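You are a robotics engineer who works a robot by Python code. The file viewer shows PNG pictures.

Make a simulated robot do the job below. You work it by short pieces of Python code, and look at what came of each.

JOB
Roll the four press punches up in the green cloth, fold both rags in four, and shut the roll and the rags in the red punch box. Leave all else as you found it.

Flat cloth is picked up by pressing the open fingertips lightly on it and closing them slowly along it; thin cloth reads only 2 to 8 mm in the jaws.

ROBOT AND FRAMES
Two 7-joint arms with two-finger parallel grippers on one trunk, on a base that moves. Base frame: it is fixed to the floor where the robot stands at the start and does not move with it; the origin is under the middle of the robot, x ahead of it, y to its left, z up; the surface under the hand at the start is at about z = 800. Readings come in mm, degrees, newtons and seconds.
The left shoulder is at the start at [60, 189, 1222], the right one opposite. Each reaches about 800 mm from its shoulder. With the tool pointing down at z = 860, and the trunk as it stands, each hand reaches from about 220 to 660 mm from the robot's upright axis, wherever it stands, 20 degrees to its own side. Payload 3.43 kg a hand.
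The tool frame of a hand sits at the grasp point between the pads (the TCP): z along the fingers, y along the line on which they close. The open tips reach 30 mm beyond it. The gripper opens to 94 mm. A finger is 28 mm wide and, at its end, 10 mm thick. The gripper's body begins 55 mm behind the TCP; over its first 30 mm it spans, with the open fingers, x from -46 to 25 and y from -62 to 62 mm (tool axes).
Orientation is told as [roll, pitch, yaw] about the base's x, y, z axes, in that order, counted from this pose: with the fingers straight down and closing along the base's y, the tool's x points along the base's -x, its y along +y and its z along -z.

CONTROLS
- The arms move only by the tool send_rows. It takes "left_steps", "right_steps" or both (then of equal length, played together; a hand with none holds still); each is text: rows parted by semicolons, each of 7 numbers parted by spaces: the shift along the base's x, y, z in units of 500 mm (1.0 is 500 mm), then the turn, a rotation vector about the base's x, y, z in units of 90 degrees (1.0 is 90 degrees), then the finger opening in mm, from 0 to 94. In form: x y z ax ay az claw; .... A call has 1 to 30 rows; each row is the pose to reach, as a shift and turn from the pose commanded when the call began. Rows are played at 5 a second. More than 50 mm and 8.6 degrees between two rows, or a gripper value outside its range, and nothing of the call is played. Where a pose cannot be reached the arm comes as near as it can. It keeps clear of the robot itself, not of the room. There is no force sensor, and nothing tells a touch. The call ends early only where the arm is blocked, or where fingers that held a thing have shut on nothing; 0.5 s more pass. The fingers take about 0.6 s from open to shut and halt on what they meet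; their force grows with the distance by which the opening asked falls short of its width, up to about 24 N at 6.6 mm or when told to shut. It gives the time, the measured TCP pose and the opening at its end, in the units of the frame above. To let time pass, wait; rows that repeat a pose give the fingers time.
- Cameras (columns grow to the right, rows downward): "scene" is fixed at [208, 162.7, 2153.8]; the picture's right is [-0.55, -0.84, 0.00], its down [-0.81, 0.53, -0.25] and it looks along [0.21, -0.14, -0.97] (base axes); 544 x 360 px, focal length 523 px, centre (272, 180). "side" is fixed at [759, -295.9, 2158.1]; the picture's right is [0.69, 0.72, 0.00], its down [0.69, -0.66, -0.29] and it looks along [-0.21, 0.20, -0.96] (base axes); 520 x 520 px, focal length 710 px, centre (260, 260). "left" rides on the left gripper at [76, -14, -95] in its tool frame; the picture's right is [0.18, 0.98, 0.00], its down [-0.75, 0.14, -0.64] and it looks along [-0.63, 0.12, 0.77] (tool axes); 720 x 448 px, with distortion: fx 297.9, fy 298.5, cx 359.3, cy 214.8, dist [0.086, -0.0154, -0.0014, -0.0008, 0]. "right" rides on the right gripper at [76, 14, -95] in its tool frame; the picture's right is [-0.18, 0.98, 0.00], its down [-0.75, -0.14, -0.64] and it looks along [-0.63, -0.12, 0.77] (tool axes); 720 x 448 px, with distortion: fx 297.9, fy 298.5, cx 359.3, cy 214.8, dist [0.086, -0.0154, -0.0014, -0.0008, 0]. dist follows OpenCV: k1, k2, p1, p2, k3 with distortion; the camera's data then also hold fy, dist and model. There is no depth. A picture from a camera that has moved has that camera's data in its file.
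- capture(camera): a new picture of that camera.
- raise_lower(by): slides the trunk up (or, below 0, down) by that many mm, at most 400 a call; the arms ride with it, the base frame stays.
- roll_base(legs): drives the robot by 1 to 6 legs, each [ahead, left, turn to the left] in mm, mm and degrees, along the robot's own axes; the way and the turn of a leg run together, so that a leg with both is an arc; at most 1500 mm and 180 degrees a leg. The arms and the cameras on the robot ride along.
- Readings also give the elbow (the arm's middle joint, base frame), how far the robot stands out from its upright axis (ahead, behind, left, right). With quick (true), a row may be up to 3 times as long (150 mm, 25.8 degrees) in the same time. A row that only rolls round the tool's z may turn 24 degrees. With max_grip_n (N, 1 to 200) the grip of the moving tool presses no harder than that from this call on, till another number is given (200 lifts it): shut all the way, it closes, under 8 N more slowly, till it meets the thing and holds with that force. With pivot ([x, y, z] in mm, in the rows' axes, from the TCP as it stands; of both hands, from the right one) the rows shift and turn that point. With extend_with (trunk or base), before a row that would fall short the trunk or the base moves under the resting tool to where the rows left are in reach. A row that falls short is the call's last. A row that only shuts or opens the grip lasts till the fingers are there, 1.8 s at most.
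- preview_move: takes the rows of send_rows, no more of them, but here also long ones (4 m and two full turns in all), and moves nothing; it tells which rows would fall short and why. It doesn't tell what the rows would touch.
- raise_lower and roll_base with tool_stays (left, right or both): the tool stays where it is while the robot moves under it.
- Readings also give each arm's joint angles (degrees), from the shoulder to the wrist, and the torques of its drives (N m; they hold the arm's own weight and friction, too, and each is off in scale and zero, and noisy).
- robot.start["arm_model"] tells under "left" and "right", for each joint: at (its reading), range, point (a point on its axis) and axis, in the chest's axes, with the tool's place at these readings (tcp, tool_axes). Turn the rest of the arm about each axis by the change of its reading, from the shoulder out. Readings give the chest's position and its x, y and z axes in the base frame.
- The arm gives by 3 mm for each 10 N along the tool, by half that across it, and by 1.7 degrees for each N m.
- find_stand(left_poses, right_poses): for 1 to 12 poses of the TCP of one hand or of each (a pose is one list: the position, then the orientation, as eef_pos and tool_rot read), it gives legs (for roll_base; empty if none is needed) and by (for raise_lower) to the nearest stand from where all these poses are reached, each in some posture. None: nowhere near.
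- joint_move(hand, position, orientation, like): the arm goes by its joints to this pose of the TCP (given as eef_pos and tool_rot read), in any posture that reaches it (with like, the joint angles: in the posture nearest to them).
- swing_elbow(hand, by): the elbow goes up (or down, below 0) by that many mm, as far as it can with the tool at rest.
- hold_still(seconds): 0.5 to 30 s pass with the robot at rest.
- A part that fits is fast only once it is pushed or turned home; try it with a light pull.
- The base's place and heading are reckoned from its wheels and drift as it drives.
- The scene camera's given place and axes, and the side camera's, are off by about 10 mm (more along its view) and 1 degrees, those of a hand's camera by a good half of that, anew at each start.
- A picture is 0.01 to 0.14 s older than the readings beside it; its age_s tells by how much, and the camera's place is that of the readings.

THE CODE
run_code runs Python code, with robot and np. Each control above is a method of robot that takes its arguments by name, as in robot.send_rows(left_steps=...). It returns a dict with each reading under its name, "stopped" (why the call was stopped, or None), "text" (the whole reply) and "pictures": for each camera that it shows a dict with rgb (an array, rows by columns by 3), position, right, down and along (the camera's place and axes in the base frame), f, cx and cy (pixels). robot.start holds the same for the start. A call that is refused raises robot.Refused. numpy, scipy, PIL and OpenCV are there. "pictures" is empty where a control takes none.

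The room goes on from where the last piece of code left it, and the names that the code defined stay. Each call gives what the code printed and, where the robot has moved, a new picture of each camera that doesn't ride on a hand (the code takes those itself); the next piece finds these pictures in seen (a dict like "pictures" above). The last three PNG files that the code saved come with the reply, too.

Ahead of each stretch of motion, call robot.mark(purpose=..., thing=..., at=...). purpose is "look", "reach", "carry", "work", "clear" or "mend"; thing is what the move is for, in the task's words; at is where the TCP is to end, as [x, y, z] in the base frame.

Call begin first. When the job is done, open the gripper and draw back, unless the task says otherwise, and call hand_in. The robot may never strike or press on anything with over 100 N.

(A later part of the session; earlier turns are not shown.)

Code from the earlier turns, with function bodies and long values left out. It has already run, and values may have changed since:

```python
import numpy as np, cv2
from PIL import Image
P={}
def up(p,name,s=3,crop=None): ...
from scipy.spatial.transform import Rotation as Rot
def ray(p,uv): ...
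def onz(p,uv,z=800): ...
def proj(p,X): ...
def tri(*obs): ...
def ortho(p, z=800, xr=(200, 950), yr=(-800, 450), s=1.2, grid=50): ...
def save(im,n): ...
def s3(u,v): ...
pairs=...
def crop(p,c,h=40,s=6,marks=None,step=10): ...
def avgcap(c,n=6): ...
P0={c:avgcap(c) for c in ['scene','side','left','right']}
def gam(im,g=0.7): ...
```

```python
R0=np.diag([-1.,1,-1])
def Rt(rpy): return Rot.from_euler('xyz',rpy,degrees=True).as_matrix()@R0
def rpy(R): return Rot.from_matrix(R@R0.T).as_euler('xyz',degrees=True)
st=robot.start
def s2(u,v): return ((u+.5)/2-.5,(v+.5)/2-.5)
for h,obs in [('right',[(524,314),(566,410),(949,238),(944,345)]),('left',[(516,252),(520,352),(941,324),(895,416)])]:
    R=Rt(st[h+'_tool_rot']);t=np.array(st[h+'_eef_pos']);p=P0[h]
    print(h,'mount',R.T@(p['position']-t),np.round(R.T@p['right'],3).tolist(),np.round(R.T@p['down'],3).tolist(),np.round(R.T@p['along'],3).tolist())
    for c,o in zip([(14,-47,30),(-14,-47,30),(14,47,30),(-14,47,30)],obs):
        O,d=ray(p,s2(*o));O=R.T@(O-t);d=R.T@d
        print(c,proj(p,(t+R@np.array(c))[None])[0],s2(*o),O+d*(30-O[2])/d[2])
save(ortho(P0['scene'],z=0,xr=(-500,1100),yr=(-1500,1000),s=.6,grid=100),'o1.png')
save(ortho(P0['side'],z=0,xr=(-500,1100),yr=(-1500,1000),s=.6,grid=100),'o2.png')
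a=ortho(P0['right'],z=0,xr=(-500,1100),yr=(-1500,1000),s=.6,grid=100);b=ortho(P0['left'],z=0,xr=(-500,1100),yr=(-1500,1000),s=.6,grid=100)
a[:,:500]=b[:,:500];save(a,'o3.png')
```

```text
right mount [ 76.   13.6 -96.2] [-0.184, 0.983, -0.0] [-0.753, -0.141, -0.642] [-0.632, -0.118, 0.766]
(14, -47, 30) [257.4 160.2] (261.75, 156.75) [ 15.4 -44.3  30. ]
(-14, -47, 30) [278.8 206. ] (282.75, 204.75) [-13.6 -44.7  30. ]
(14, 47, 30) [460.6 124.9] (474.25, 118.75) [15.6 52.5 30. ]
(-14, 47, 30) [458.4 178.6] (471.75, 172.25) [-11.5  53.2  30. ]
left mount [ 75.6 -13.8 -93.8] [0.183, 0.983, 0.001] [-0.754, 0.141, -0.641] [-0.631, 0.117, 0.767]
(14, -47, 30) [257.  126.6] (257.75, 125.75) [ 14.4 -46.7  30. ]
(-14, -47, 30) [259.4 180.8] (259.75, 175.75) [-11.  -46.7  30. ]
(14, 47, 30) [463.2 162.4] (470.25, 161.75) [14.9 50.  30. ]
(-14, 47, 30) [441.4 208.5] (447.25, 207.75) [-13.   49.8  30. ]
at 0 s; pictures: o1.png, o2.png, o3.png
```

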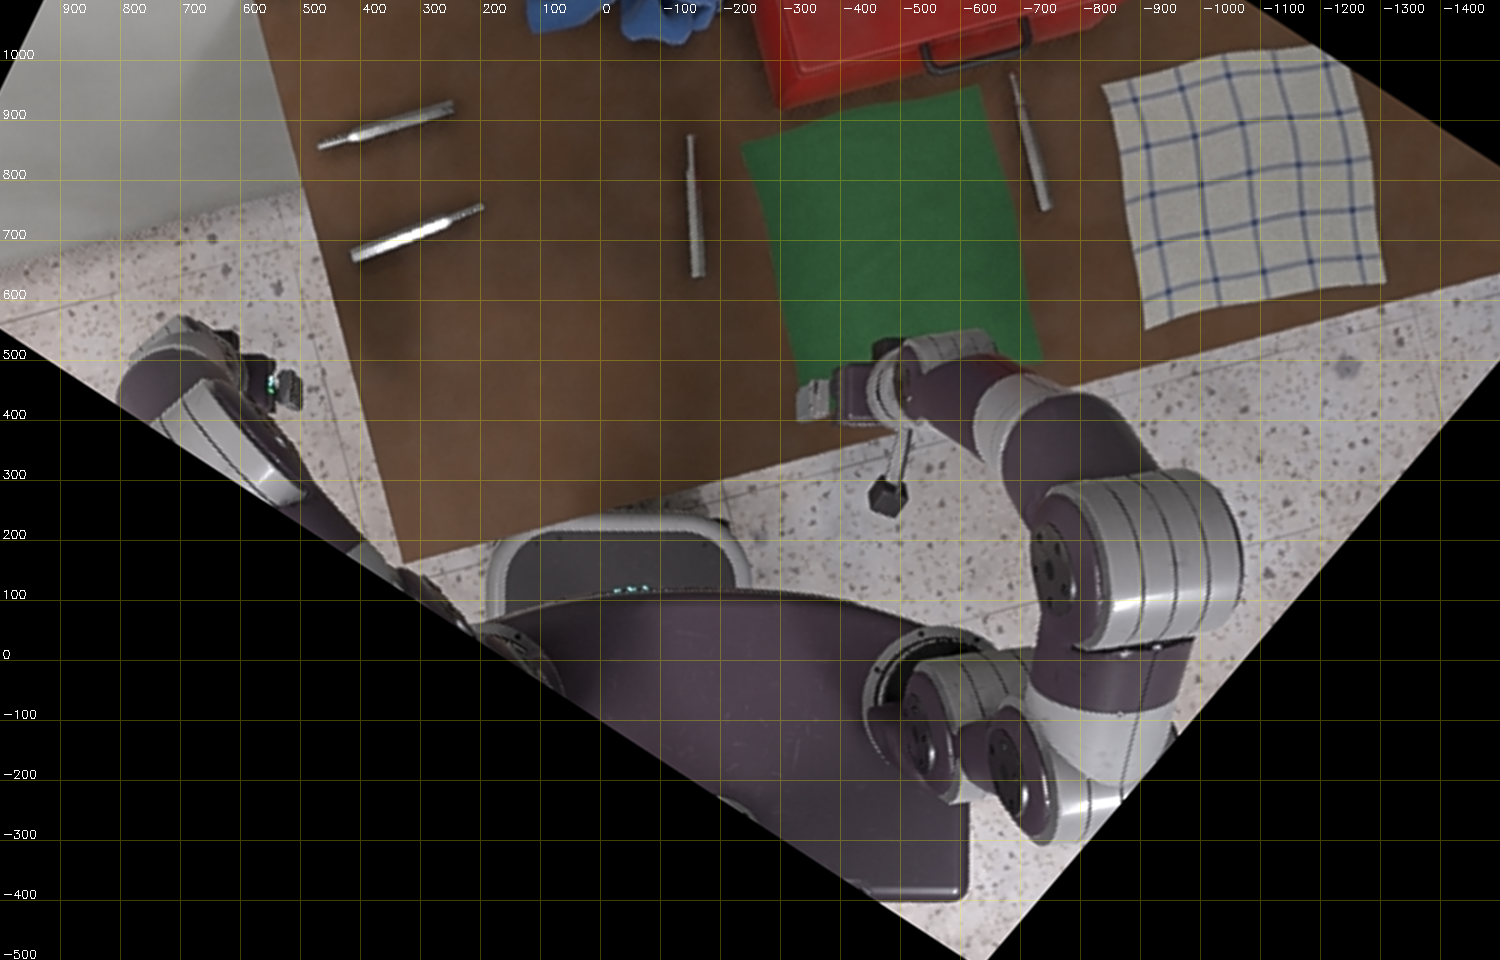

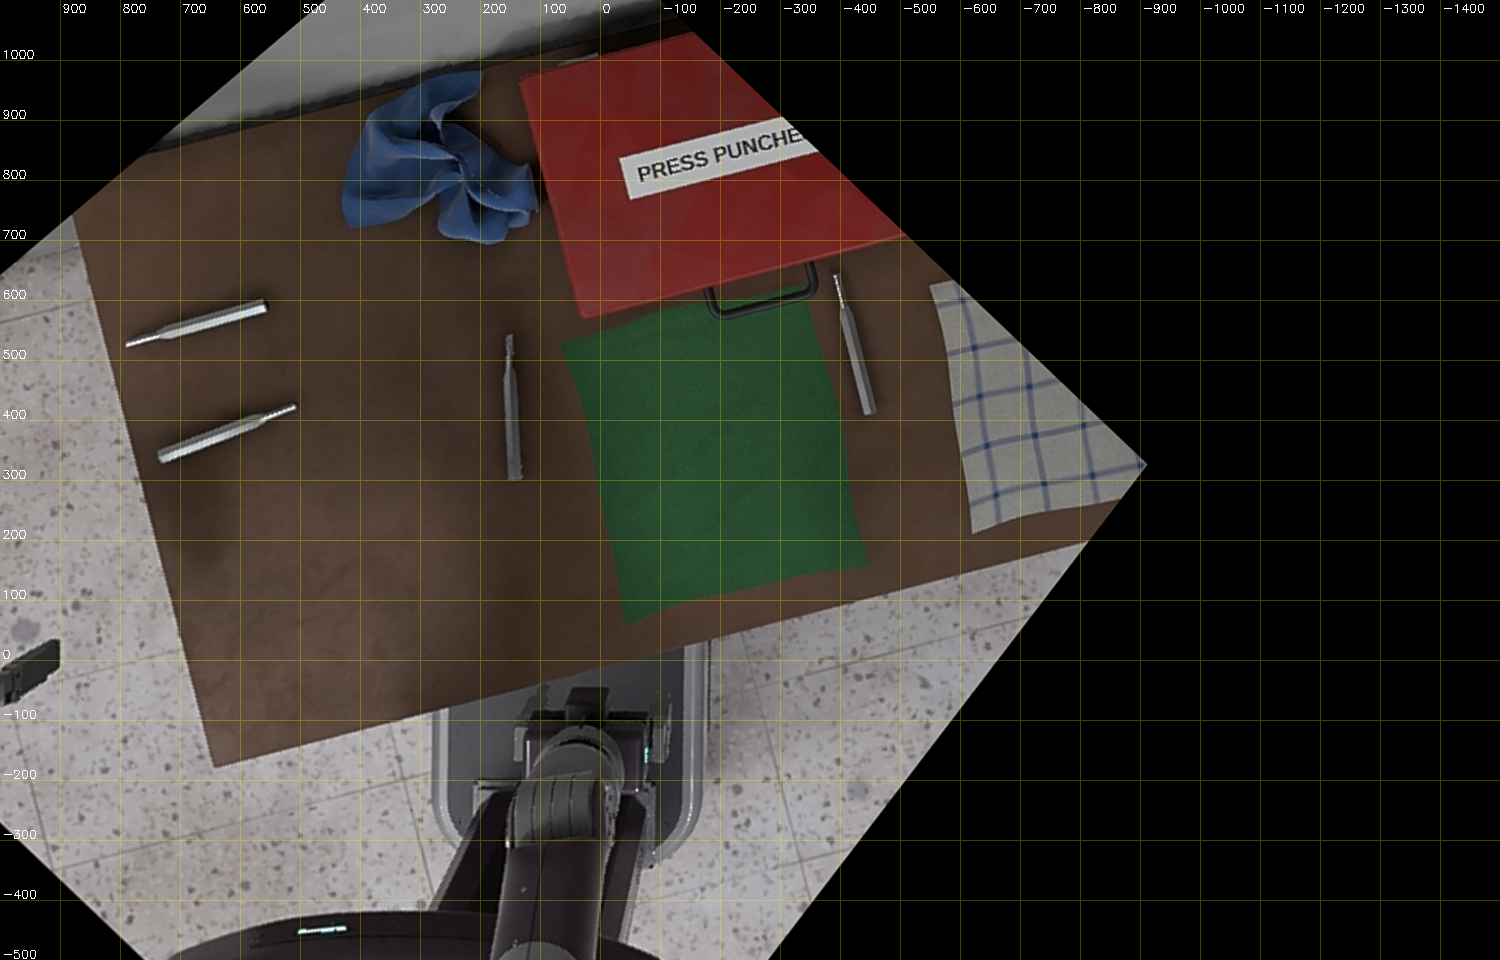

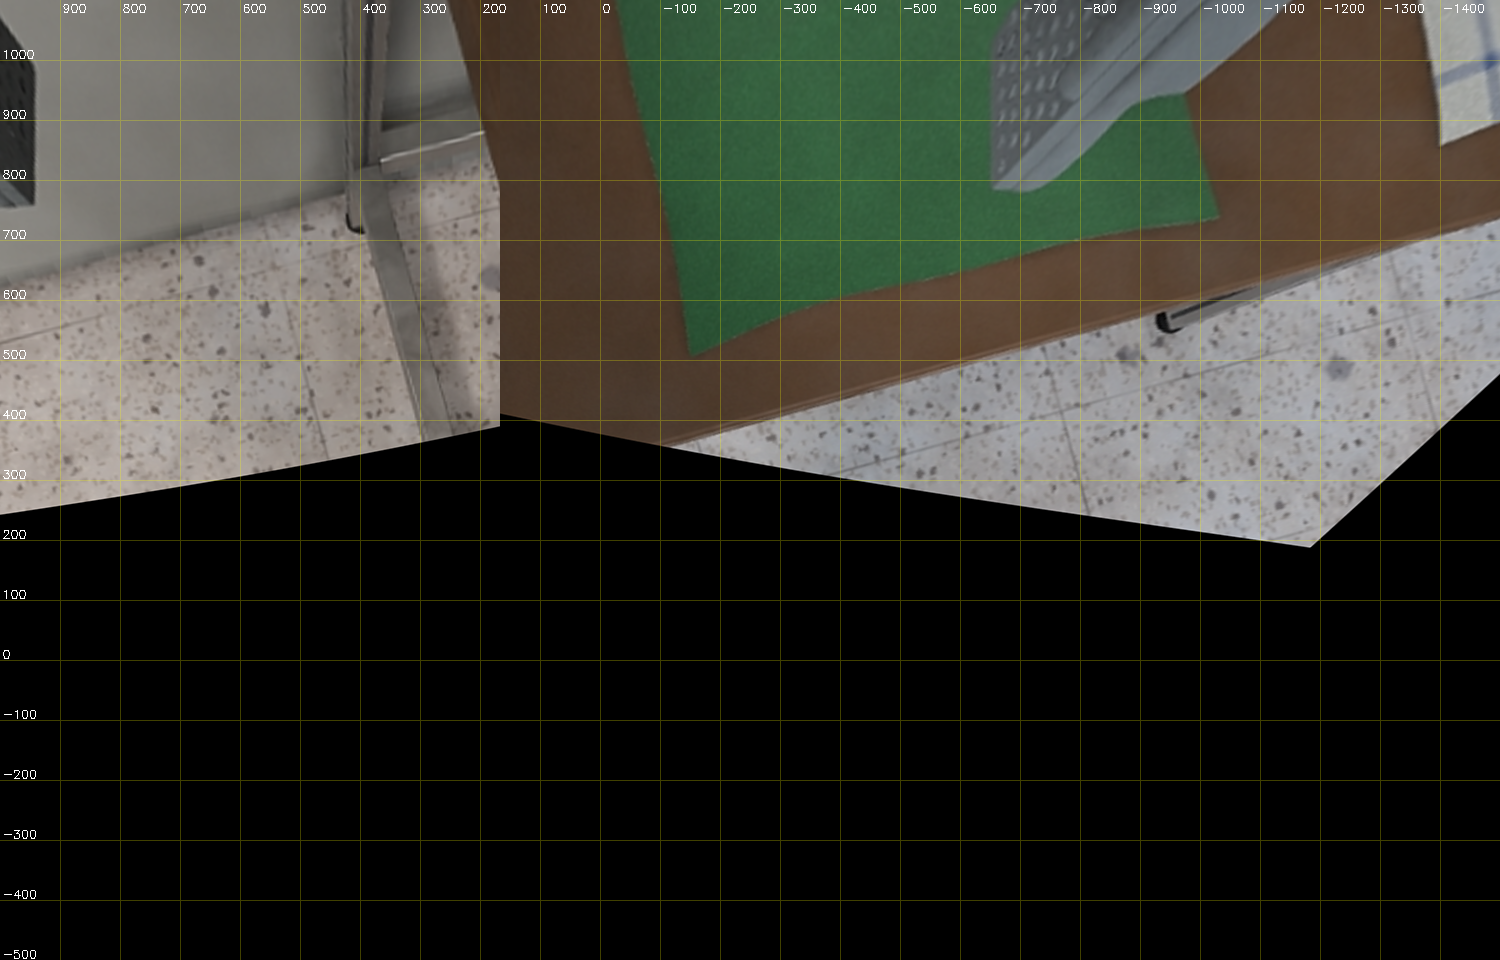

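```python
from scipy.optimize import least_squares
def match_ortho(pa,pb,z,pts,h=60,srch=45,s=0.6):
    out=[]
    for (x,y) in pts:
        A=cv2.cvtColor(ortho(pa,z,(x-h,x+h),(y-h,y+h),s,0),cv2.COLOR_RGB2GRAY).astype(np.float32)
        B=cv2.cvtColor(ortho(pb,z,(x-h-srch,x+h+srch),(y-h-srch,y+h+srch),s,0),cv2.COLOR_RGB2GRAY).astype(np.float32)
        A=cv2.GaussianBlur(A,(0,0),1.2)-cv2.GaussianBlur(A,(0,0),8);B=cv2.GaussianBlur(B,(0,0),1.2)-cv2.GaussianBlur(B,(0,0),8)
        m=cv2.matchTemplate(B,A,cv2.TM_CCOEFF_NORMED);_,mx,_,(c,r)=cv2.minMaxLoc(m)
        if 0<c<m.shape[1]-1 and 0<r<m.shape[0]-1:
            dc=.5*(m[r,c-1]-m[r,c+1])/(m[r,c-1]-2*m[r,c]+m[r,c+1]);dr=.5*(m[r-1,c]-m[r+1,c])/(m[r-1,c]-2*m[r,c]+m[r+1,c])
            dx=srch-(r+dr)/s;dy=srch-(c+dc)/s
            out.append((round(mx,2),(x,y),(round(dx,1),round(dy,1)),proj(pa,np.array([[x,y,z]]))[0],proj(pb,np.array([[x+dx,y+dy,z]]))[0]))
    return out
m1=match_ortho(P0['scene'],P0['right'],0,[(460,-1230),(400,-1150),(500,-1330),(330,-1080),(420,-1030)],h=50)
m2=match_ortho(P0['scene'],P0['left'],0,[(660,640),(620,820),(650,540),(600,900),(560,510)],h=45)
m3=match_ortho(P0['side'],P0['left'],0,[(400,900),(500,920),(330,880),(550,930)],h=45,srch=75)
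m4=match_ortho(P0['side'],P0['scene'],0,[(100,-350),(80,-300),(110,-450),(100,-550)],h=35,srch=70)
m5=match_ortho(P0['side'],P0['right'],0,[(100,-350)],h=35,srch=70)
for m in (m1,m2,m3,m4):
    print([a[:3] for a in m])
```

```text
[(0.96, (460, -1230), (np.float32(-1.8), np.float32(13.5))), (0.97, (400, -1150), (np.float32(-3.2), np.float32(13.1))), (0.96, (500, -1330), (np.float32(-1.0), np.float32(13.9))), (0.96, (330, -1080), (np.float32(-4.1), np.float32(12.7))), (0.95, (420, -1030), (np.float32(-4.0), np.float32(13.9)))]
[(0.97, (660, 640), (np.float32(-36.2), np.float32(22.1))), (0.92, (620, 820), (np.float32(-37.7), np.float32(23.5))), (0.97, (650, 540), (np.float32(-35.7), np.float32(21.3))), (0.92, (600, 900), (np.float32(-38.3), np.float32(24.1))), (0.94, (560, 510), (np.float32(-35.5), np.float32(20.8)))]
[(0.95, (400, 900), (np.float32(-25.7), np.float32(-19.2))), (0.96, (500, 920), (np.float32(-26.9), np.float32(-18.1))), (0.36, (330, 880), (np.float32(-23.9), np.float32(-19.7))), (0.95, (550, 930), (np.float32(-28.1), np.float32(-17.6)))]
[(0.61, (100, -350), (np.float32(57.8), np.float32(68.3))), (0.37, (110, -450), (np.float32(22.1), np.float32(-21.2))), (0.51, (100, -550), (np.float32(26.7), np.float32(-20.9)))]
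at 0 s; pictures: none, as the robot has not moved
```

```python
MOUNT={'right':(np.array([76,14,-95.]),np.array([[-0.184,0.983,0],[-0.753,-0.141,-0.642],[-0.632,-0.118,0.766]]).T),
       'left':(np.array([76,-14,-95.]),np.array([[0.184,0.983,0],[-0.753,0.141,-0.642],[-0.632,0.118,0.766]]).T)}
for h in MOUNT: MOUNT[h]=(MOUNT[h][0],Rot.from_matrix(MOUNT[h][1]).as_matrix())
for c in P0: P0[c]['cam']=c
def camR(p): return Rot.from_matrix(np.stack([p['right'],p['down'],p['along']],1)).as_matrix()
def setcam(p,t,R):
    q=dict(p);q['position']=t;q['right'],q['down'],q['along']=R[:,0],R[:,1],R[:,2];return q
def corrected(p,c6,extra=None):
    R=camR(p);t=np.array(p['position'],float)
    t2=t+R@c6[:3];R2=R@Rot.from_rotvec(np.radians(c6[3:])).as_matrix()
    if extra is not None:
        t2=t2+extra[:3];R2=Rot.from_rotvec(np.radians(extra[3:])).as_matrix()@R2
    return setcam(p,t2,R2)
PICS={'scene':P0['scene'],'side':P0['side'],'right0':P0['right'],'left0':P0['left']}
OBS=[];ZC={}
def addobs(name,z=None,sig=0.5,**kw):
    for k,uv in kw.items(): OBS.append((name,k,np.array(uv,float),sig))
    if z is not None: ZC[name]=z
for i,m in enumerate(m1): addobs(f'f1{i}','floor',0.3,scene=m[3],right0=m[4])
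for i,m in enumerate(m2): addobs(f'f2{i}','floor',0.3,scene=m[3],left0=m[4])
for i,m in enumerate(m3):
    if m[0]>.9: addobs(f'f3{i}','floor',0.3,side=m[3],left0=m[4])
addobs('tnl',0,scene=s3(733,1045),side=s3(812,232))
addobs('gfl',2,scene=s3(803,403),side=s3(881,1014),right0=s2(890,506))
addobs('gnr',2,scene=s3(1229,421),side=s3(267,1095),right0=s2(340,321))
addobs('gnl',2,side=s3(499,765),right0=s2(740,120))
addobs('gfr',2,sig=.8,scene=s3(988,213),side=s3(660,1366))
addobs('cnl',2,scene=s3(1301,331),side=s3(163,1254),right0=s2(215,392))
addobs('cfl',2,scene=s3(1099,146),side=s3(492,1521))
for i,(a,b,c) in enumerate([((1297,285),(174,1331),(223,442)),((1254,247),(241,1383),(289,492)),((1215,211),(302,1437),None),((1179,173),(363,1497),None),((1331,250),(122,1404),(171,467)),((1287,213),(186,1456),(227,515)),((1251,175),(247,1513),(287,551)),((1366,213),(65,1474),None),((1323,176),None,(156,554))]):
    kw={'scene':s3(*a)}
    if b: kw['side']=s3(*b)
    if c: kw['right0']=s2(*c)
    addobs(f'grid{i}',2,0.4,**kw)
addobs('p2tip',7,scene=s3(582,621),side=s3(1108,661),right0=s2(1351,388))
addobs('p3tip',7,scene=s3(748,425),side=s3(950,965),right0=s2(964,511))
for k in ['p1 tip','p1 butt','p2 butt','p3 butt','p4 tip','p4 butt']: addobs(k,7,0.7,scene=s3(*pairs[k][0]),side=s3(*pairs[k][1]))
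for k in ['label a','label b','lid front left','lid back left','handle L','handle R']: addobs(k,None,0.7,scene=s3(*pairs[k][0]),side=s3(*pairs[k][1]))
TOOLOBS={'right':dict(tips=[s2(*o) for o in [(524,314),(566,410),(949,238),(944,345)]],scr=[s2(*o) for o in [(317,678),(494,655),(958,606),(1189,587)]]),
         'left':dict(tips=[s2(*o) for o in [(516,252),(520,358),(941,324),(895,416)]],scr=[s2(*o) for o in [(312,620),(536,637),(998,687),(1176,711)]])}
ZT=[800,3]
def bundle():
    global CAL,PTS,zt,EX
    names=sorted(set(o[0] for o in OBS));hp=[k for k in PICS if PICS[k]['cam'] in('left','right')]
    cams=['scene','side','left','right']
    X0=[]
    for n in names:
        ob=[(PICS[o[1]],o[2]) for o in OBS if o[0]==n]
        X0.append(onz(*ob[0],0 if ZC[n]=='floor' else 800+ZC[n]) if n in ZC else tri(*ob)[0])
    x0=np.concatenate([np.zeros(24),[800,48.5,14,30,25,22,44,-65],np.zeros(6*len(hp)),np.ravel(X0)])
    idx={n:i for i,n in enumerate(names)}
    by={k:[o for o in OBS if o[1]==k] for k in PICS}
    def unpack(x):
        return dict(zip(cams,x[:24].reshape(4,6))),x[24:32],dict(zip(hp,x[32:32+6*len(hp)].reshape(-1,6))),x[32+6*len(hp):].reshape(-1,3)
    def res(x):
        C,g,E,X=unpack(x);r=[]
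        for k,ob in by.items():
            if not ob: continue
            q=corrected(PICS[k],C[PICS[k]['cam']],E.get(k))
            r.append(((proj(q,X[[idx[o[0]] for o in ob]])-np.array([o[2] for o in ob]))/np.array([o[3] for o in ob])[:,None]).ravel())
        for h in('left','right'):
            q=corrected(setcam(P0[h],*MOUNT[h]),C[h])
            T=np.array([(g[2],-g[1],g[3]),(-g[2],-g[1],g[3]),(g[2],g[1],g[3]),(-g[2],g[1],g[3])])
            S=np.array([(g[4],-g[6],g[7]),(g[4],-g[5],g[7]),(g[4],g[5],g[7]),(g[4],g[6],g[7])])
            r.append(((proj(q,T)-TOOLOBS[h]['tips'])/1.0).ravel());r.append(((proj(q,S)-TOOLOBS[h]['scr'])/0.5).ravel())
            r.append(C[h]/[5,5,5,.6,.6,.6])
        for c in('scene','side'): r.append(C[c]/[10,10,18,1,1,1])
        r.append([(g[0]-ZT[0])/ZT[1],(g[1]-47.5)/1,(g[2]-14)/.5,(g[3]-30)/.7,(g[4]-25)/1.5])
        for k in hp: r.append(E[k]/[2.5,2.5,2.5,.3,.3,.3])
        r.append([(X[idx[n],2]-(0 if z=='floor' else g[0]+z))/1. for n,z in ZC.items() if n in idx])
        return np.concatenate(r)
    s=least_squares(res,x0,loss='soft_l1',f_scale=2)
    CAL,g,EX,X=unpack(s.x);PTS=dict(zip(names,X));zt=g[0]
    print('cost',s.cost,len(s.fun),'g',g)
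    for k in CAL: print(k,np.round(CAL[k],2).tolist())
    for k in EX: print(k,np.round(EX[k],2).tolist())
bundle()
for k in PTS:
    if k[0]!='f': print(k,PTS[k])
```

```text
cost 111.4959302744412 302 g [801.4  48.   13.8  30.   24.   21.8  39.8 -63.4]
scene [-7.81, -4.23, -9.61, -0.69, 0.1, -0.38]
side [-3.71, -9.33, 25.44, -0.45, -0.22, -0.62]
left [-0.74, -1.0, 2.54, -0.29, -0.33, -0.14]
right [-3.63, 2.22, 2.46, 0.07, -0.22, 0.12]
right0 [-0.85, -1.15, -0.89, 0.17, 0.31, 0.09]
left0 [1.05, 0.59, -0.23, 0.08, -0.3, -0.01]
cfl [ 670.6 -452.3  803.3]
cnl [ 416.9 -498.5  803. ]
gfl [607.3 -74.2 802.8]
gfr [ 672.  -321.4  803.4]
gnl [ 318.6 -143.8  803.2]
gnr [ 382.8 -392.5  804. ]
grid0 [ 455.8 -523.1  802.5]
grid1 [ 507.5 -512.3  802.4]
grid2 [ 557.  -504.7  803.4]
grid3 [ 607.8 -499.8  803.1]
grid4 [ 469.  -571.4  802.8]
grid5 [ 517.7 -562.8  805.5]
grid6 [ 568.2 -555.7  801.9]
grid7 [ 477.5 -621.6  803.8]
grid8 [ 522.8 -604.6  829.8]
handle L [ 647.6 -237.9  915.2]
handle R [ 672.  -328.   915.1]
label a [ 794.1 -145.2  920.2]
label b [ 754.9 -155.5  920. ]
lid back left [865.5 -52.  922.1]
lid front left [ 644.8 -111.6  915.3]
p1 butt [644.7 228.3 808.3]
p1 tip [601.5 367.4 808.5]
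p2 butt [487.4 331.6 808.7]
p2tip [541.5 196.4 808.3]
p3 butt [469.6 -28.5 808.5]
p3tip [615.4 -20.9 808.5]
p4 butt [ 540.8 -392.4  808.5]
p4 tip [ 681.8 -355.2  808.3]
tnl [169.  276.3 801.2]
at 0 s; pictures: none, as the robot has not moved
```

```python
OBS=[o for o in OBS if o[0]!='grid8'];ZC.pop('grid8')
bundle()
def fix(p,cam=None): 
    cam=cam or p['cam']; q=corrected(p,CAL[cam]);q['cam']=cam;return q
for n,k,uv,sg in OBS:
    e=proj(corrected(PICS[k],CAL[PICS[k]['cam']],EX.get(k)),PTS[n][None])[0]-uv
    if np.linalg.norm(e)>1.0: print(n,k,e)
# table edge direction
a=onz(fix(P0['scene']),s3(733,1045),zt);b=onz(fix(P0['scene']),s3(1630,20),zt);c=onz(fix(P0['scene']),s3(216,552),zt)
print(a,b,c,np.degrees(np.arctan2(*(b-a)[[0,1]]*[1,-1])),np.degrees(np.arctan2(*(c-a)[[1,0]])))
ANG=13.9
def RZ(d): return Rot.from_euler('z',d,degrees=True).as_matrix()
TB=RZ(ANG)   # table->base
def T(p):  # picture expressed in table frame
    return setcam(p,TB.T@p['position'],TB.T@camR(p))
save(ortho(T(fix(P0['scene'])),zt+2,(200,950),(-950,300)),'o1.png');save(ortho(T(fix(P0['side'])),zt+2,(200,950),(-950,300)),'o2.png')
for k in PTS:
    if k[0]!='f': print(k,TB.T@PTS[k])
```

```text
cost 46.76859129938021 297 g [800.5  48.   13.8  30.   24.1  21.9  40.  -63.5]
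scene [-9.6, -2.1, -14.99, -0.54, 0.14, -0.39]
side [-1.65, -9.54, 17.49, -0.53, -0.27, -0.63]
left [-0.74, -1.21, 2.23, -0.4, -0.34, -0.15]
right [-3.62, 2.01, 2.14, -0.04, -0.23, 0.13]
right0 [-0.94, -1.24, -0.59, 0.04, 0.25, 0.08]
left0 [1.11, 0.44, -0.09, 0.06, -0.34, -0.01]
grid5 scene [ 1.3 -0.6]
grid5 right0 [ 1.8 -0.3]
handle L scene [1.2 0.1]
[168.1 276.3 800.5] [ 504.5 -972.5  800.5] [775.8 441.6 800.5] 15.078718537095808 15.212692346758079
cfl [ 544.7 -604.   802.4]
cnl [ 285.6 -587.9  802.3]
gfl [ 574.2 -219.3  802. ]
gfr [ 577.6 -476.4  802.5]
gnl [ 275.3 -217.3  802.3]
gnr [ 278.  -475.9  803.1]
grid0 [ 317.7 -621.3  802. ]
grid1 [ 370.8 -623.2  802. ]
grid2 [ 421.1 -627.7  802.5]
grid3 [ 471.9 -635.1  802.2]
grid4 [ 318.9 -671.7  802.3]
grid5 [ 368.7 -674.9  805.2]
grid6 [ 419.6 -680.3  801.8]
grid7 [ 315.2 -722.7  802.9]
handle L [ 573.9 -388.6  914.5]
handle R [ 575.9 -482.7  914.5]
label a [ 739.4 -333.4  919.7]
label b [ 698.6 -334.   919.4]
lid back left [ 831.6 -259.7  921.6]
lid front left [ 601.6 -264.6  914.7]
p1 butt [683.5  67.  807.4]
p1 tip [674.8 213.  807.7]
p2 butt [554.8 205.6 807.8]
p2tip [575.   60.8 807.3]
p3 butt [ 450.7 -141.4  807.6]
p3tip [ 594.9 -169.1  807.7]
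p4 butt [ 432.4 -514.   807.6]
p4 tip [ 579.1 -511.7  807.4]
tnl [230.8 228.3 800.4]
at 0 s; pictures: o1.png, o2.png
```

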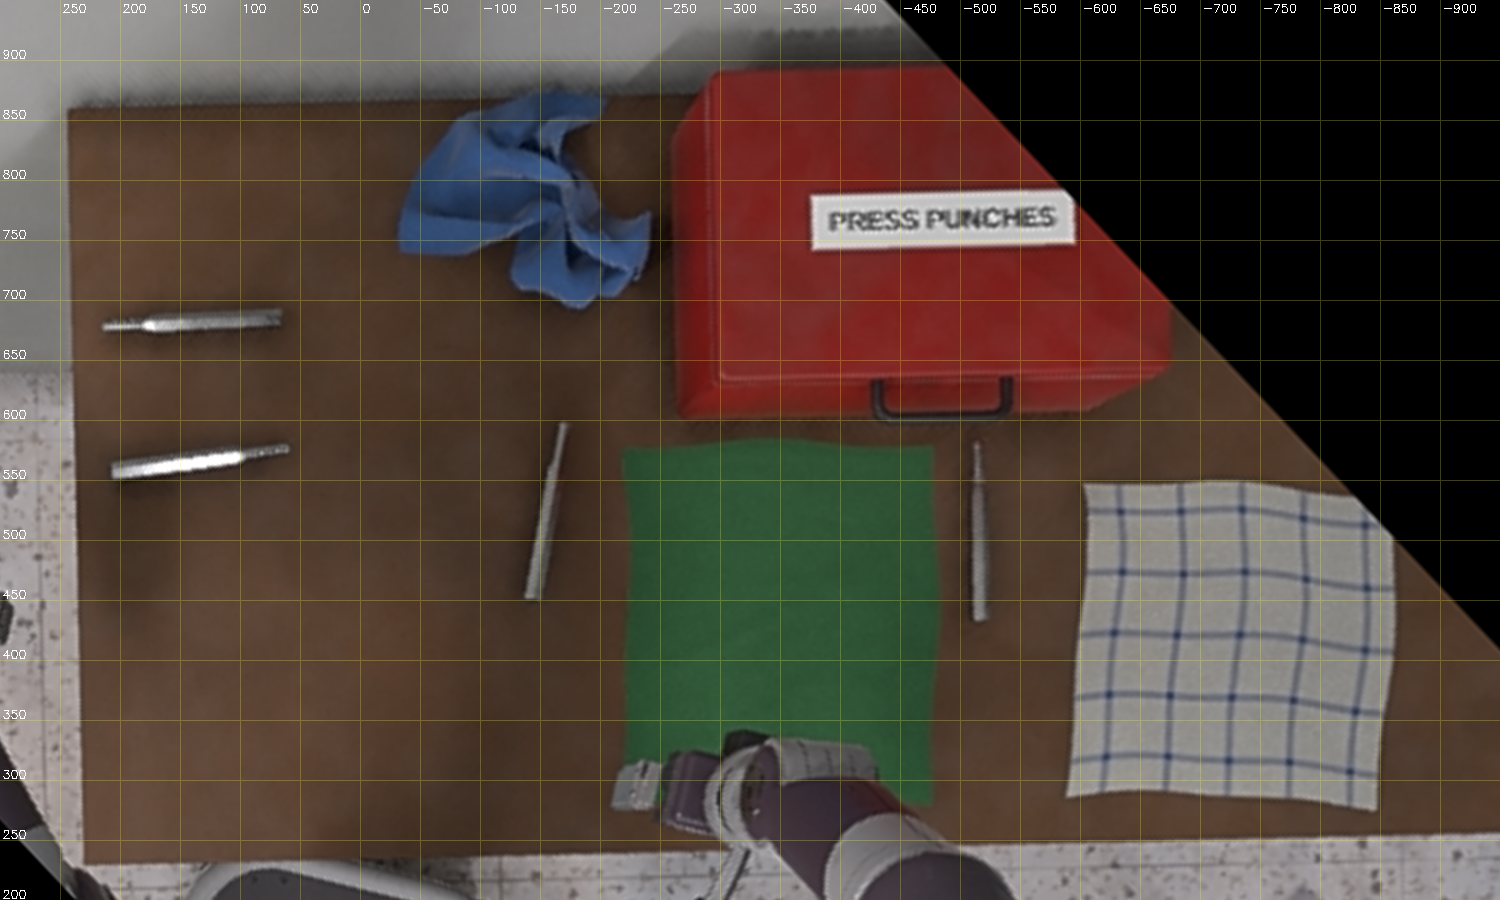

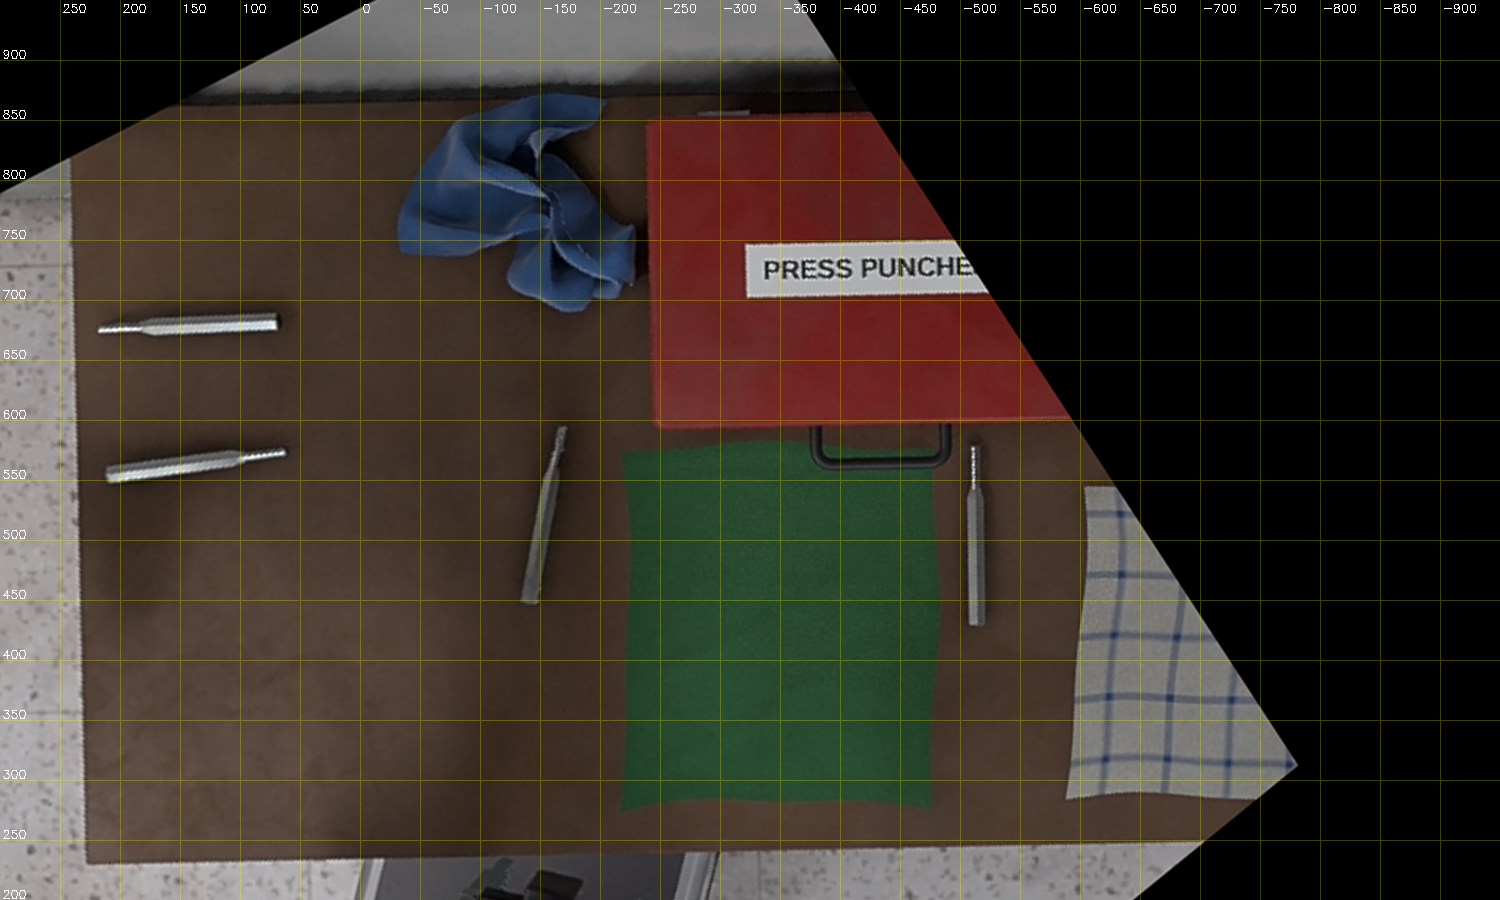

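```python
from scipy.spatial.transform import Slerp
ANG=15.15;TB=RZ(ANG);ZT0=800.5
DR={'R':np.eye(3),'t':np.zeros(3)}   # told = DR.R@true+DR.t (base frame)
def w2b(p): return DR['R']@(TB@np.asarray(p,float))+DR['t']
def b2w(p): return TB.T@(DR['R'].T@(np.asarray(p,float)-DR['t']))
def Rw2b(R): return DR['R']@TB@R
def Rb2w(R): return TB.T@DR['R'].T@R
def look(c,n=1):
    p=avgcap(c,n) if n>1 else dict(robot.capture(camera=c)['pictures'][c]);p['cam']=c;q=fix(p)
    q=setcam(q,b2w(q['position']),Rb2w(camR(q))) if c in('left','right') else T(q)
    q['raw']=p;return q
def O(yaw=0,lean=0,side=0):
    # yaw about z; lean>0: fingers point ahead (+u); side>0: fingers point left (+v)
    return Rot.from_euler('x',side,degrees=True).as_matrix()@Rot.from_euler('y',-lean,degrees=True).as_matrix()@RZ(yaw)@R0
CMD={};LAST=robot.start
def sync(r,hands=('left','right'),grip=False):
    for h in hands:
        g=r[h+'_finger_gap'] if (grip or h not in CMD) else CMD[h][2]
        CMD[h]=[np.array(r[h+'_eef_pos'],float),Rt(r[h+'_tool_rot']),min(94,g)]
sync(LAST)
def cur(h): return b2w(CMD[h][0]),Rb2w(CMD[h][1]),CMD[h][2]
def K(p=None,R=None,g=None,v=40,r=40): return dict(p=p,R=R,g=g,v=v,r=r)
def plan(h,keys,N=None,start=None):
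    p,R,g=start or cur(h);Ps=[p];Rs=[R];Gs=[g];V=[];Rr=[0]
    for k in keys:
        Ps.append(Ps[-1] if k['p'] is None else np.array(k['p'],float));Rs.append(Rs[-1] if k['R'] is None else k['R']);Gs.append(Gs[-1] if k['g'] is None else k['g']);V.append(k['v']);Rr.append(k['r'])
    n=len(keys);M=200;s=np.linspace(0,n,n*M+1);Ps=np.array(Ps)
    pos=np.stack([np.interp(s,range(n+1),Ps[:,i]) for i in range(3)],1)
    L=np.linalg.norm(np.diff(Ps,axis=0),axis=1)
    for i in range(1,n):
        r=min(Rr[i],L[i-1]*.5,L[i]*.5)
        if r<.5: continue
        a=i-r/L[i-1];b=i+r/L[i];A=Ps[i]+(Ps[i-1]-Ps[i])*r/L[i-1];B=Ps[i]+(Ps[i+1]-Ps[i])*r/L[i]
        m=(s>=a)&(s<=b);t=np.where(s[m]<i,.5*(s[m]-a)/(i-a),.5+.5*(s[m]-i)/(b-i))[:,None]
        pos[m]=(1-t)**2*A+2*t*(1-t)*Ps[i]+t*t*B
    rot=Slerp(range(n+1),Rot.from_matrix(np.array(Rs)))(s);gr=np.interp(s,range(n+1),Gs)
    v=np.repeat(V,M)
    dc=np.maximum.reduce([np.linalg.norm(np.diff(pos,axis=0),axis=1)/v,np.degrees((rot[1:]*rot[:-1].inv()).magnitude())/7.8,np.abs(np.diff(gr))/30])+1e-9
    c=np.r_[0,np.cumsum(dc)];C=c[-1]
    if N is None: N=max(1,int(np.ceil(C+(1 if C>1 else 0))))
    w=np.ones(N)
    if N>2: w[0]=w[-1]=.5
    t=np.cumsum(w)/w.sum()*C;ss=np.clip(np.interp(t,c,s),0,n)
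    rr=Slerp(range(n+1),Rot.from_matrix(np.array(Rs)))(ss).as_matrix()
    return [(np.array([np.interp(x,s,pos[:,i]) for i in range(3)]),rr[j],float(np.interp(x,s,gr))) for j,x in enumerate(ss)]
def rowtext(h,rows):
    p0,Rc,_=CMD[h];out=[]
    for p,R,g in rows:
        d=(w2b(p)-p0)/500;a=Rot.from_matrix(Rw2b(R)@Rc.T).as_rotvec(degrees=True)/90
        out.append(' '.join('%.5f'%x for x in [*d,*a])+' %.1f'%np.clip(g,0,94))
    return '; '.join(out)
def report(r,hs):
    for h in hs:
        p=b2w(r[h+'_eef_pos']);print(h,'at',p,'rpy',rpy(Rb2w(Rt(r[h+'_tool_rot']))),'gap',r[h+'_finger_gap'],'err',p-cur(h)[0],'q',r[h+'_joint angles'],'tq',r[h+'_joint torques'])
    print(' t',r['t'],'stopped',r['stopped'],'chest',r['chest position'])
def play(rows,quiet=False,**kw):
    global LAST
    N=len(next(iter(rows.values())));nch=int(np.ceil(N/30));sz=int(np.ceil(N/nch))
    for i in range(0,N,sz):
        r=robot.send_rows(**{h+'_steps':rowtext(h,rows[h][i:i+sz]) for h in rows},**kw);LAST=r
        for h in rows:
            p,R,g=rows[h][i:i+sz][-1];CMD[h]=[w2b(p),Rw2b(R),g]
        if r['stopped']:
            report(r,rows);print(r['text']);sync(r,list(rows));raise RuntimeError('stopped')
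    if not quiet: report(r,rows)
    return r
def mkrows(left=None,right=None):
    ks={h:k for h,k in(('left',left),('right',right)) if k}
    N=max(len(plan(h,k)) for h,k in ks.items())
    return {h:plan(h,k,N) for h,k in ks.items()}
def go(left=None,right=None,**kw): return play(mkrows(left,right),**kw)
def prev(left=None,right=None):
    rows=mkrows(left,right);N=len(next(iter(rows.values())));ix=np.unique(np.linspace(0,N-1,min(N,30)).round().astype(int))
    r=robot.preview_move(**{h+'_steps':rowtext(h,[rows[h][i] for i in ix]) for h in rows});print(N,'rows:',r['text'][:900]);return r
def mark(purpose,thing,at): robot.mark(purpose=purpose,thing=thing,at=[float(x) for x in np.round(w2b(at),1)])
def basepose(r=None):
    x,y,hd=(r or LAST)['robot x, y, heading'];return b2w([x,y,0])[:2],hd-ANG-np.degrees(np.arctan2(DR['R'][1,0],DR['R'][0,0]))
def drive(u,v,hd=0,**kw):
    global LAST
    b,h0=basepose();dth=hd-h0;d=RZ(-(h0+dth/2))[:2,:2]@(np.array([u,v])-b);d=d/np.sinc(np.radians(dth)/2/np.pi)
    r=robot.roll_base(legs=[[float(d[0]),float(d[1]),float(dth)]],**kw);LAST=r;sync(r);print('base',basepose(),r['stopped']);report(r,('left','right'));return r
for k in PTS:
    if k[0] in 'pgchl' and k[:4]!='grid': print(k,TB.T@PTS[k])
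def pose6(p,R): return [*map(float,w2b(p)),*map(float,rpy(Rw2b(R)))]
print(robot.find_stand(left_poses=[pose6((683,110,832),O(-90)),pose6((565,140,832),O(-85)),pose6((360,-356,835),O(-90))],right_poses=[pose6((505,-165,832),O(-12)),pose6((480,-525,832),O(0)),pose6((360,-356,835),O(90))]))
print(basepose())
```

```text
cfl [ 531.4 -615.7  802.4]
cnl [ 272.8 -594.   802.3]
gfl [ 569.2 -231.7  802. ]
gfr [ 567.1 -488.9  802.5]
gnl [ 270.5 -223.2  802.3]
gnr [ 267.6 -481.9  803.1]
handle L [ 565.3 -401.1  914.5]
handle R [ 565.3 -495.1  914.5]
label a [ 732.  -349.5  919.7]
label b [ 691.1 -349.2  919.4]
lid back left [ 825.8 -277.8  921.6]
lid front left [ 595.7 -277.7  914.7]
p1 butt [684.8  52.1 807.4]
p1 tip [679.3 198.3 807.7]
p2 butt [559.1 193.5 807.8]
p2tip [576.2  48.2 807.3]
p3 butt [ 447.5 -151.2  807.6]
p3tip [ 591.  -182.1  807.7]
p4 butt [ 421.1 -523.3  807.6]
p4 tip [ 567.8 -524.2  807.4]
{'stopped': None, 'text': 'legs: [[225.0, 0.0, 0.0]]\nby: 0.0', 'legs': [[225.0, 0.0, 0.0]], 'by': 0.0, 'pictures': {}}
(array([1.7, 1.3]), np.float64(-15.05))
at 0 s; pictures: scene, side
```

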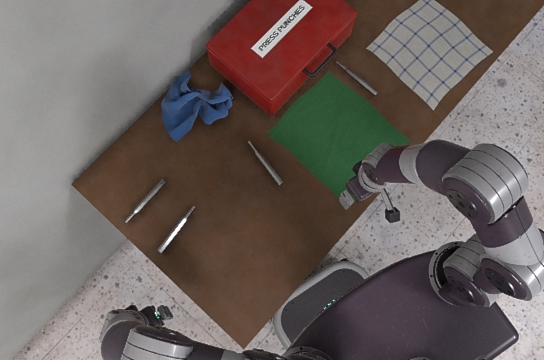

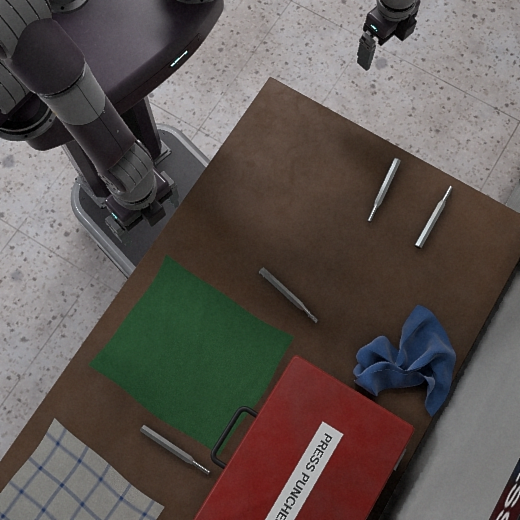

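```python
AM=robot.start['arm_model']
def fk(h,q):
    m=AM[h];R=np.eye(3);t=np.zeros(3);pts=[]
    for i in range(7):
        a=np.array(m['axis'][i]);p=np.array(m['point'][i]);pts.append(R@p+t)
        Ri=Rot.from_rotvec(a/np.linalg.norm(a)*np.radians(q[i]-m['at'][i])).as_matrix()
        t=t+R@(p-Ri@p);R=R@Ri
    return R@np.array(m['tcp'])+t,R@np.array(m['tool_axes']).T,pts
def ik(h,p,R,stand,zc=1221,q0=None):
    Rb=RZ(stand[2] if len(stand)>2 else 0);pc=Rb.T@(np.array(p,float)-[stand[0],stand[1],zc]);Rc=Rb.T@R
    rg=np.array(AM[h]['range']);best=None;sg=1 if h=='left' else -1
    az=np.degrees(np.arctan2(pc[1]-sg*189,pc[0]-59));yw=rpy(Rc)[2]
    for q in ([q0] if q0 is not None else [])+[[az,30,30,90,0,20,(yw-az+180)%360-180],[az,60,20,40,0,30,(yw-az+180)%360-180],[az,10,50,110,0,10,(az-yw+180)%360-180]]:
        q=np.clip(q,rg[:,0]+3.1,rg[:,1]-3.1)
        def f(q):
            a,b,_=fk(h,q);return np.r_[a-pc,3*Rot.from_matrix(b@Rc.T).as_rotvec(degrees=True)]
        s=least_squares(f,q,bounds=(rg[:,0]+3,rg[:,1]-3),max_nfev=60)
        if best is None or s.cost<best.cost: best=s
        if s.cost<.1: break
    return round(float(np.sqrt(2*best.cost)),1),best.x.round()
tests=[('left',(683,110,832),O(-88)),('left',(565,137,832),O(-83)),('left',(360,-340,835),O(-90)),('right',(505,-164,832),O(-12)),('right',(480,-524,832),O(0)),('right',(360,-356,835),O(90)),('right',(360,-356,835),O(-90))]
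for stand,zc in[((70,-180),1221),((70,-200),1150),((40,-170),1130)]:
    print(stand,zc)
    for h,p,R in tests: print('  ',h,p,*ik(h,p,R,stand,zc))
tests=[('left',(230,-250,832),O(-90)),('left',(230,-250,832),O(-90,-25)),('left',(500,-250,832),O(-90,25)),('left',(200,-250,850),O(-90,-40)),('left',(400,-250,850),O(-90,45))]
for stand,zc in[((-40,-356),1221),((-40,-356),1150),((-100,-356),1150)]:
    print(stand,zc)
    for h,p,R in tests: print('  ',h,p,*ik(h,p,R,stand,zc))
```

```text
(70, -180) 1221
   left (683, 110, 832) 5.5 [ 10.  99. -12.  40.   0.  52. -98.]
   left (565, 137, 832) 0.0 [  16.   60.   34.   57.    0.   29. -100.]
   left (360, -340, 835) 0.0 [-56.  67.   8.  89.   0.  16. -34.]
   right (505, -164, 832) 0.0 [-29.  52.  47.  55.  -0.  27.  41.]
   right (480, -524, 832) 0.0 [ 24.  44.  53.  64.  -0.  19. -24.]
   right (360, -356, 835) 0.0 [  -3.   17.   83.   80. -106.    0.   19.]
   right (360, -356, 835) 0.0 [  -3.   17.   83.   80. -123.    0. -144.]
(70, -200) 1150
   left (683, 110, 832) 5.6 [  12.   87.  -12.   52.    0.   52. -100.]
   left (565, 137, 832) 0.0 [  19.   44.   45.   53.    0.   37. -102.]
   left (360, -340, 835) 0.0 [-55.  51.  13.  97.   0.  18. -35.]
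   right (505, -164, 832) 0.0 [-31.  53.  18.  83.  -0.  26.  43.]
   right (480, -524, 832) 0.0 [ 21.  40.  33.  90.  -0.  17. -21.]
   right (360, -356, 835) 0.0 [ -8.  12.  64. 103.  -3.   1. -78.]
   right (360, -356, 835) 0.0 [ -8.  13.  62. 104. 108.  -0.  -9.]
(40, -170) 1130
   left (683, 110, 832) 16.8 [  9.  86. -12.  49.   0.  52. -97.]
   left (565, 137, 832) 0.0 [ 14.  52.  27.  64.   0.  38. -97.]
   left (360, -340, 835) 0.0 [-54.  43.  33.  72.   0.  32. -36.]
   right (505, -164, 832) 0.0 [-26.  48.  25.  76.  -0.  31.  38.]
   right (480, -524, 832) 0.0 [ 23.  55.   3. 101.  -0.  22. -23.]
   right (360, -356, 835) 0.0 [  -1.   26.   39.  116. -161.    0.   72.]
   right (360, -356, 835) 0.0 [ -1.  25.  39. 115. 154.  -0. -63.]
(-40, -356) 1221
   left (230, -250, 832) 0.0 [-21.  45.  42. 110.  -0. -17. -69.]
   left (230, -250, 832) 0.0 [ -15.   60.   22.  103. -161.  -20.   86.]
   left (500, -250, 832) 0.0 [ -12.   59.   32.   73.   31.  -10. -110.]
   left (200, -250, 850) 0.0 [-15.  52.  41.  86.  14.  41. -90.]
   left (400, -250, 850) 0.0 [-19.  64.  23. 111.  15. -63. -83.]
(-40, -356) 1150
   left (230, -250, 832) 0.0 [-21.  25.  47. 116.  -1.  -8. -68.]
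   left (230, -250, 832) 0.0 [-15.  32.  46.  96.  13.  31. -87.]
   left (500, -250, 832) 0.0 [ -12.   44.   37.   78.   57.   -6. -136.]
   left (200, -250, 850) 0.2 [-15.  72. -23. 132.  15.  39. -90.]
   left (400, -250, 850) 0.0 [-19.  30.  54. 101.  17. -50. -88.]
(-100, -356) 1150
   left (230, -250, 832) 0.0 [-17.  29.  43. 106.   2.   2. -75.]
   left (230, -250, 832) 0.0 [-13.  33.  52.  76.   8.  43. -84.]
   left (500, -250, 832) 0.0 [-10.  54.  28.  66. -31.   8. -50.]
   left (200, -250, 850) 0.0 [-12.  57.  10. 101.  10.  51. -87.]
   left (400, -250, 850) 0.0 [-15.  33.  54.  88.  17. -39. -92.]
at 0 s; pictures: none, as the robot has not moved
```

```python
mark('reach','press punches',(565,137,900))
r=drive(90,-190,0)
prev(left=[K((565,137,905),O(-83),50)],right=[K((503,-163,905),O(-12),50)])
```

```text
base (array([  90.9, -192.8]), np.float64(-0.45000000000000107)) None
left at [419.6 228.5 962.7] rpy [-0.2  0.5 -0.4] gap 94.1 err [0. 0. 0.] q [41.3, 31.2, 26.5, 103.2, -0.4, 19.6, -40.9] tq [1.69, -12.62, -7.97, -3.21, -0.17, -0.15, -0.06]
right at [ 407.1 -343.9 1028.8] rpy [-0.1  0.  -0.5] gap 94.1 err [0. 0. 0.] q [-8.8, 1.4, 40.1, 118.2, -0.2, 20.2, 9.0] tq [0.15, -6.66, -6.91, -2.28, 0.13, 0.02, -0.07]
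 t 2.1 stopped None chest [137.0, -161.7, 1221.4]
12 rows: every row is in reach
at 2 s; pictures: scene, side
```

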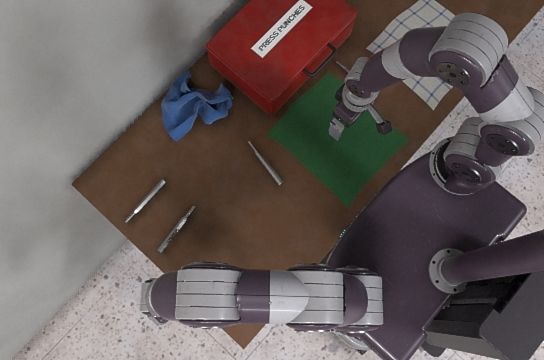

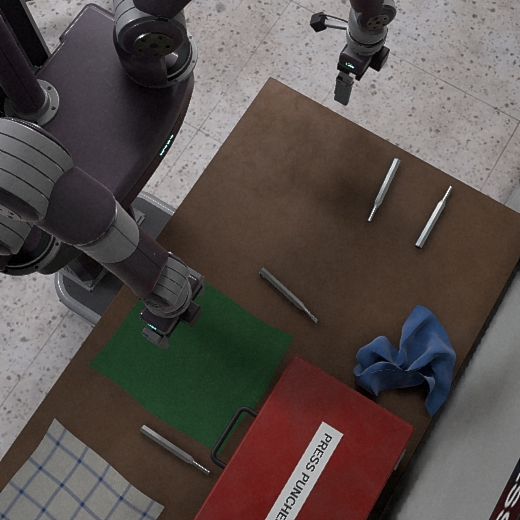

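```python
A1={h:look(h,3) for h in('left','right')}
mark('reach','press punches',(565,137,900))
go(left=[K((565,137,900),O(-83),50)],right=[K((503,-163,900),O(-12),50)])
A2={h:look(h,3) for h in('left','right')}
def ov(p,z,c,h=110,s=3.2,grid=20): return ortho(p,z,(c[0]-h,c[0]+h),(c[1]-h,c[1]+h),s,grid)
save(np.hstack([ov(A2['left'],808,(590,130)),ov(A2['right'],808,(510,-165))]),'o1.png')
save(np.vstack([np.hstack([A1['left']['rgb'],A1['right']['rgb']]),np.hstack([A2['left']['rgb'],A2['right']['rgb']])]),'hands.png')
```

```text
left at [563.7 137.1 901.2] rpy [ -0.1   0.2 -83.2] gap 51.8 err [-1.3  0.1  1.2] q [19.2, 51.0, 21.8, 81.2, -0.5, 25.9, -101.5] tq [1.41, -15.02, -9.18, -3.16, -0.09, -0.07, -0.07]
right at [ 500.9 -163.3  900.7] rpy [  0.2   0.1 -12. ] gap 49.3 err [-2.1 -0.3  0.7] q [-32.0, 42.6, 35.0, 77.9, 0.4, 24.2, 43.0] tq [0.19, -12.84, -8.93, -3.41, 0.09, 0.09, 0.04]
 t 5.9 stopped None chest [136.9, -160.4, 1221.2]
at 6 s; pictures: scene, side, o1.png, hands.png
```

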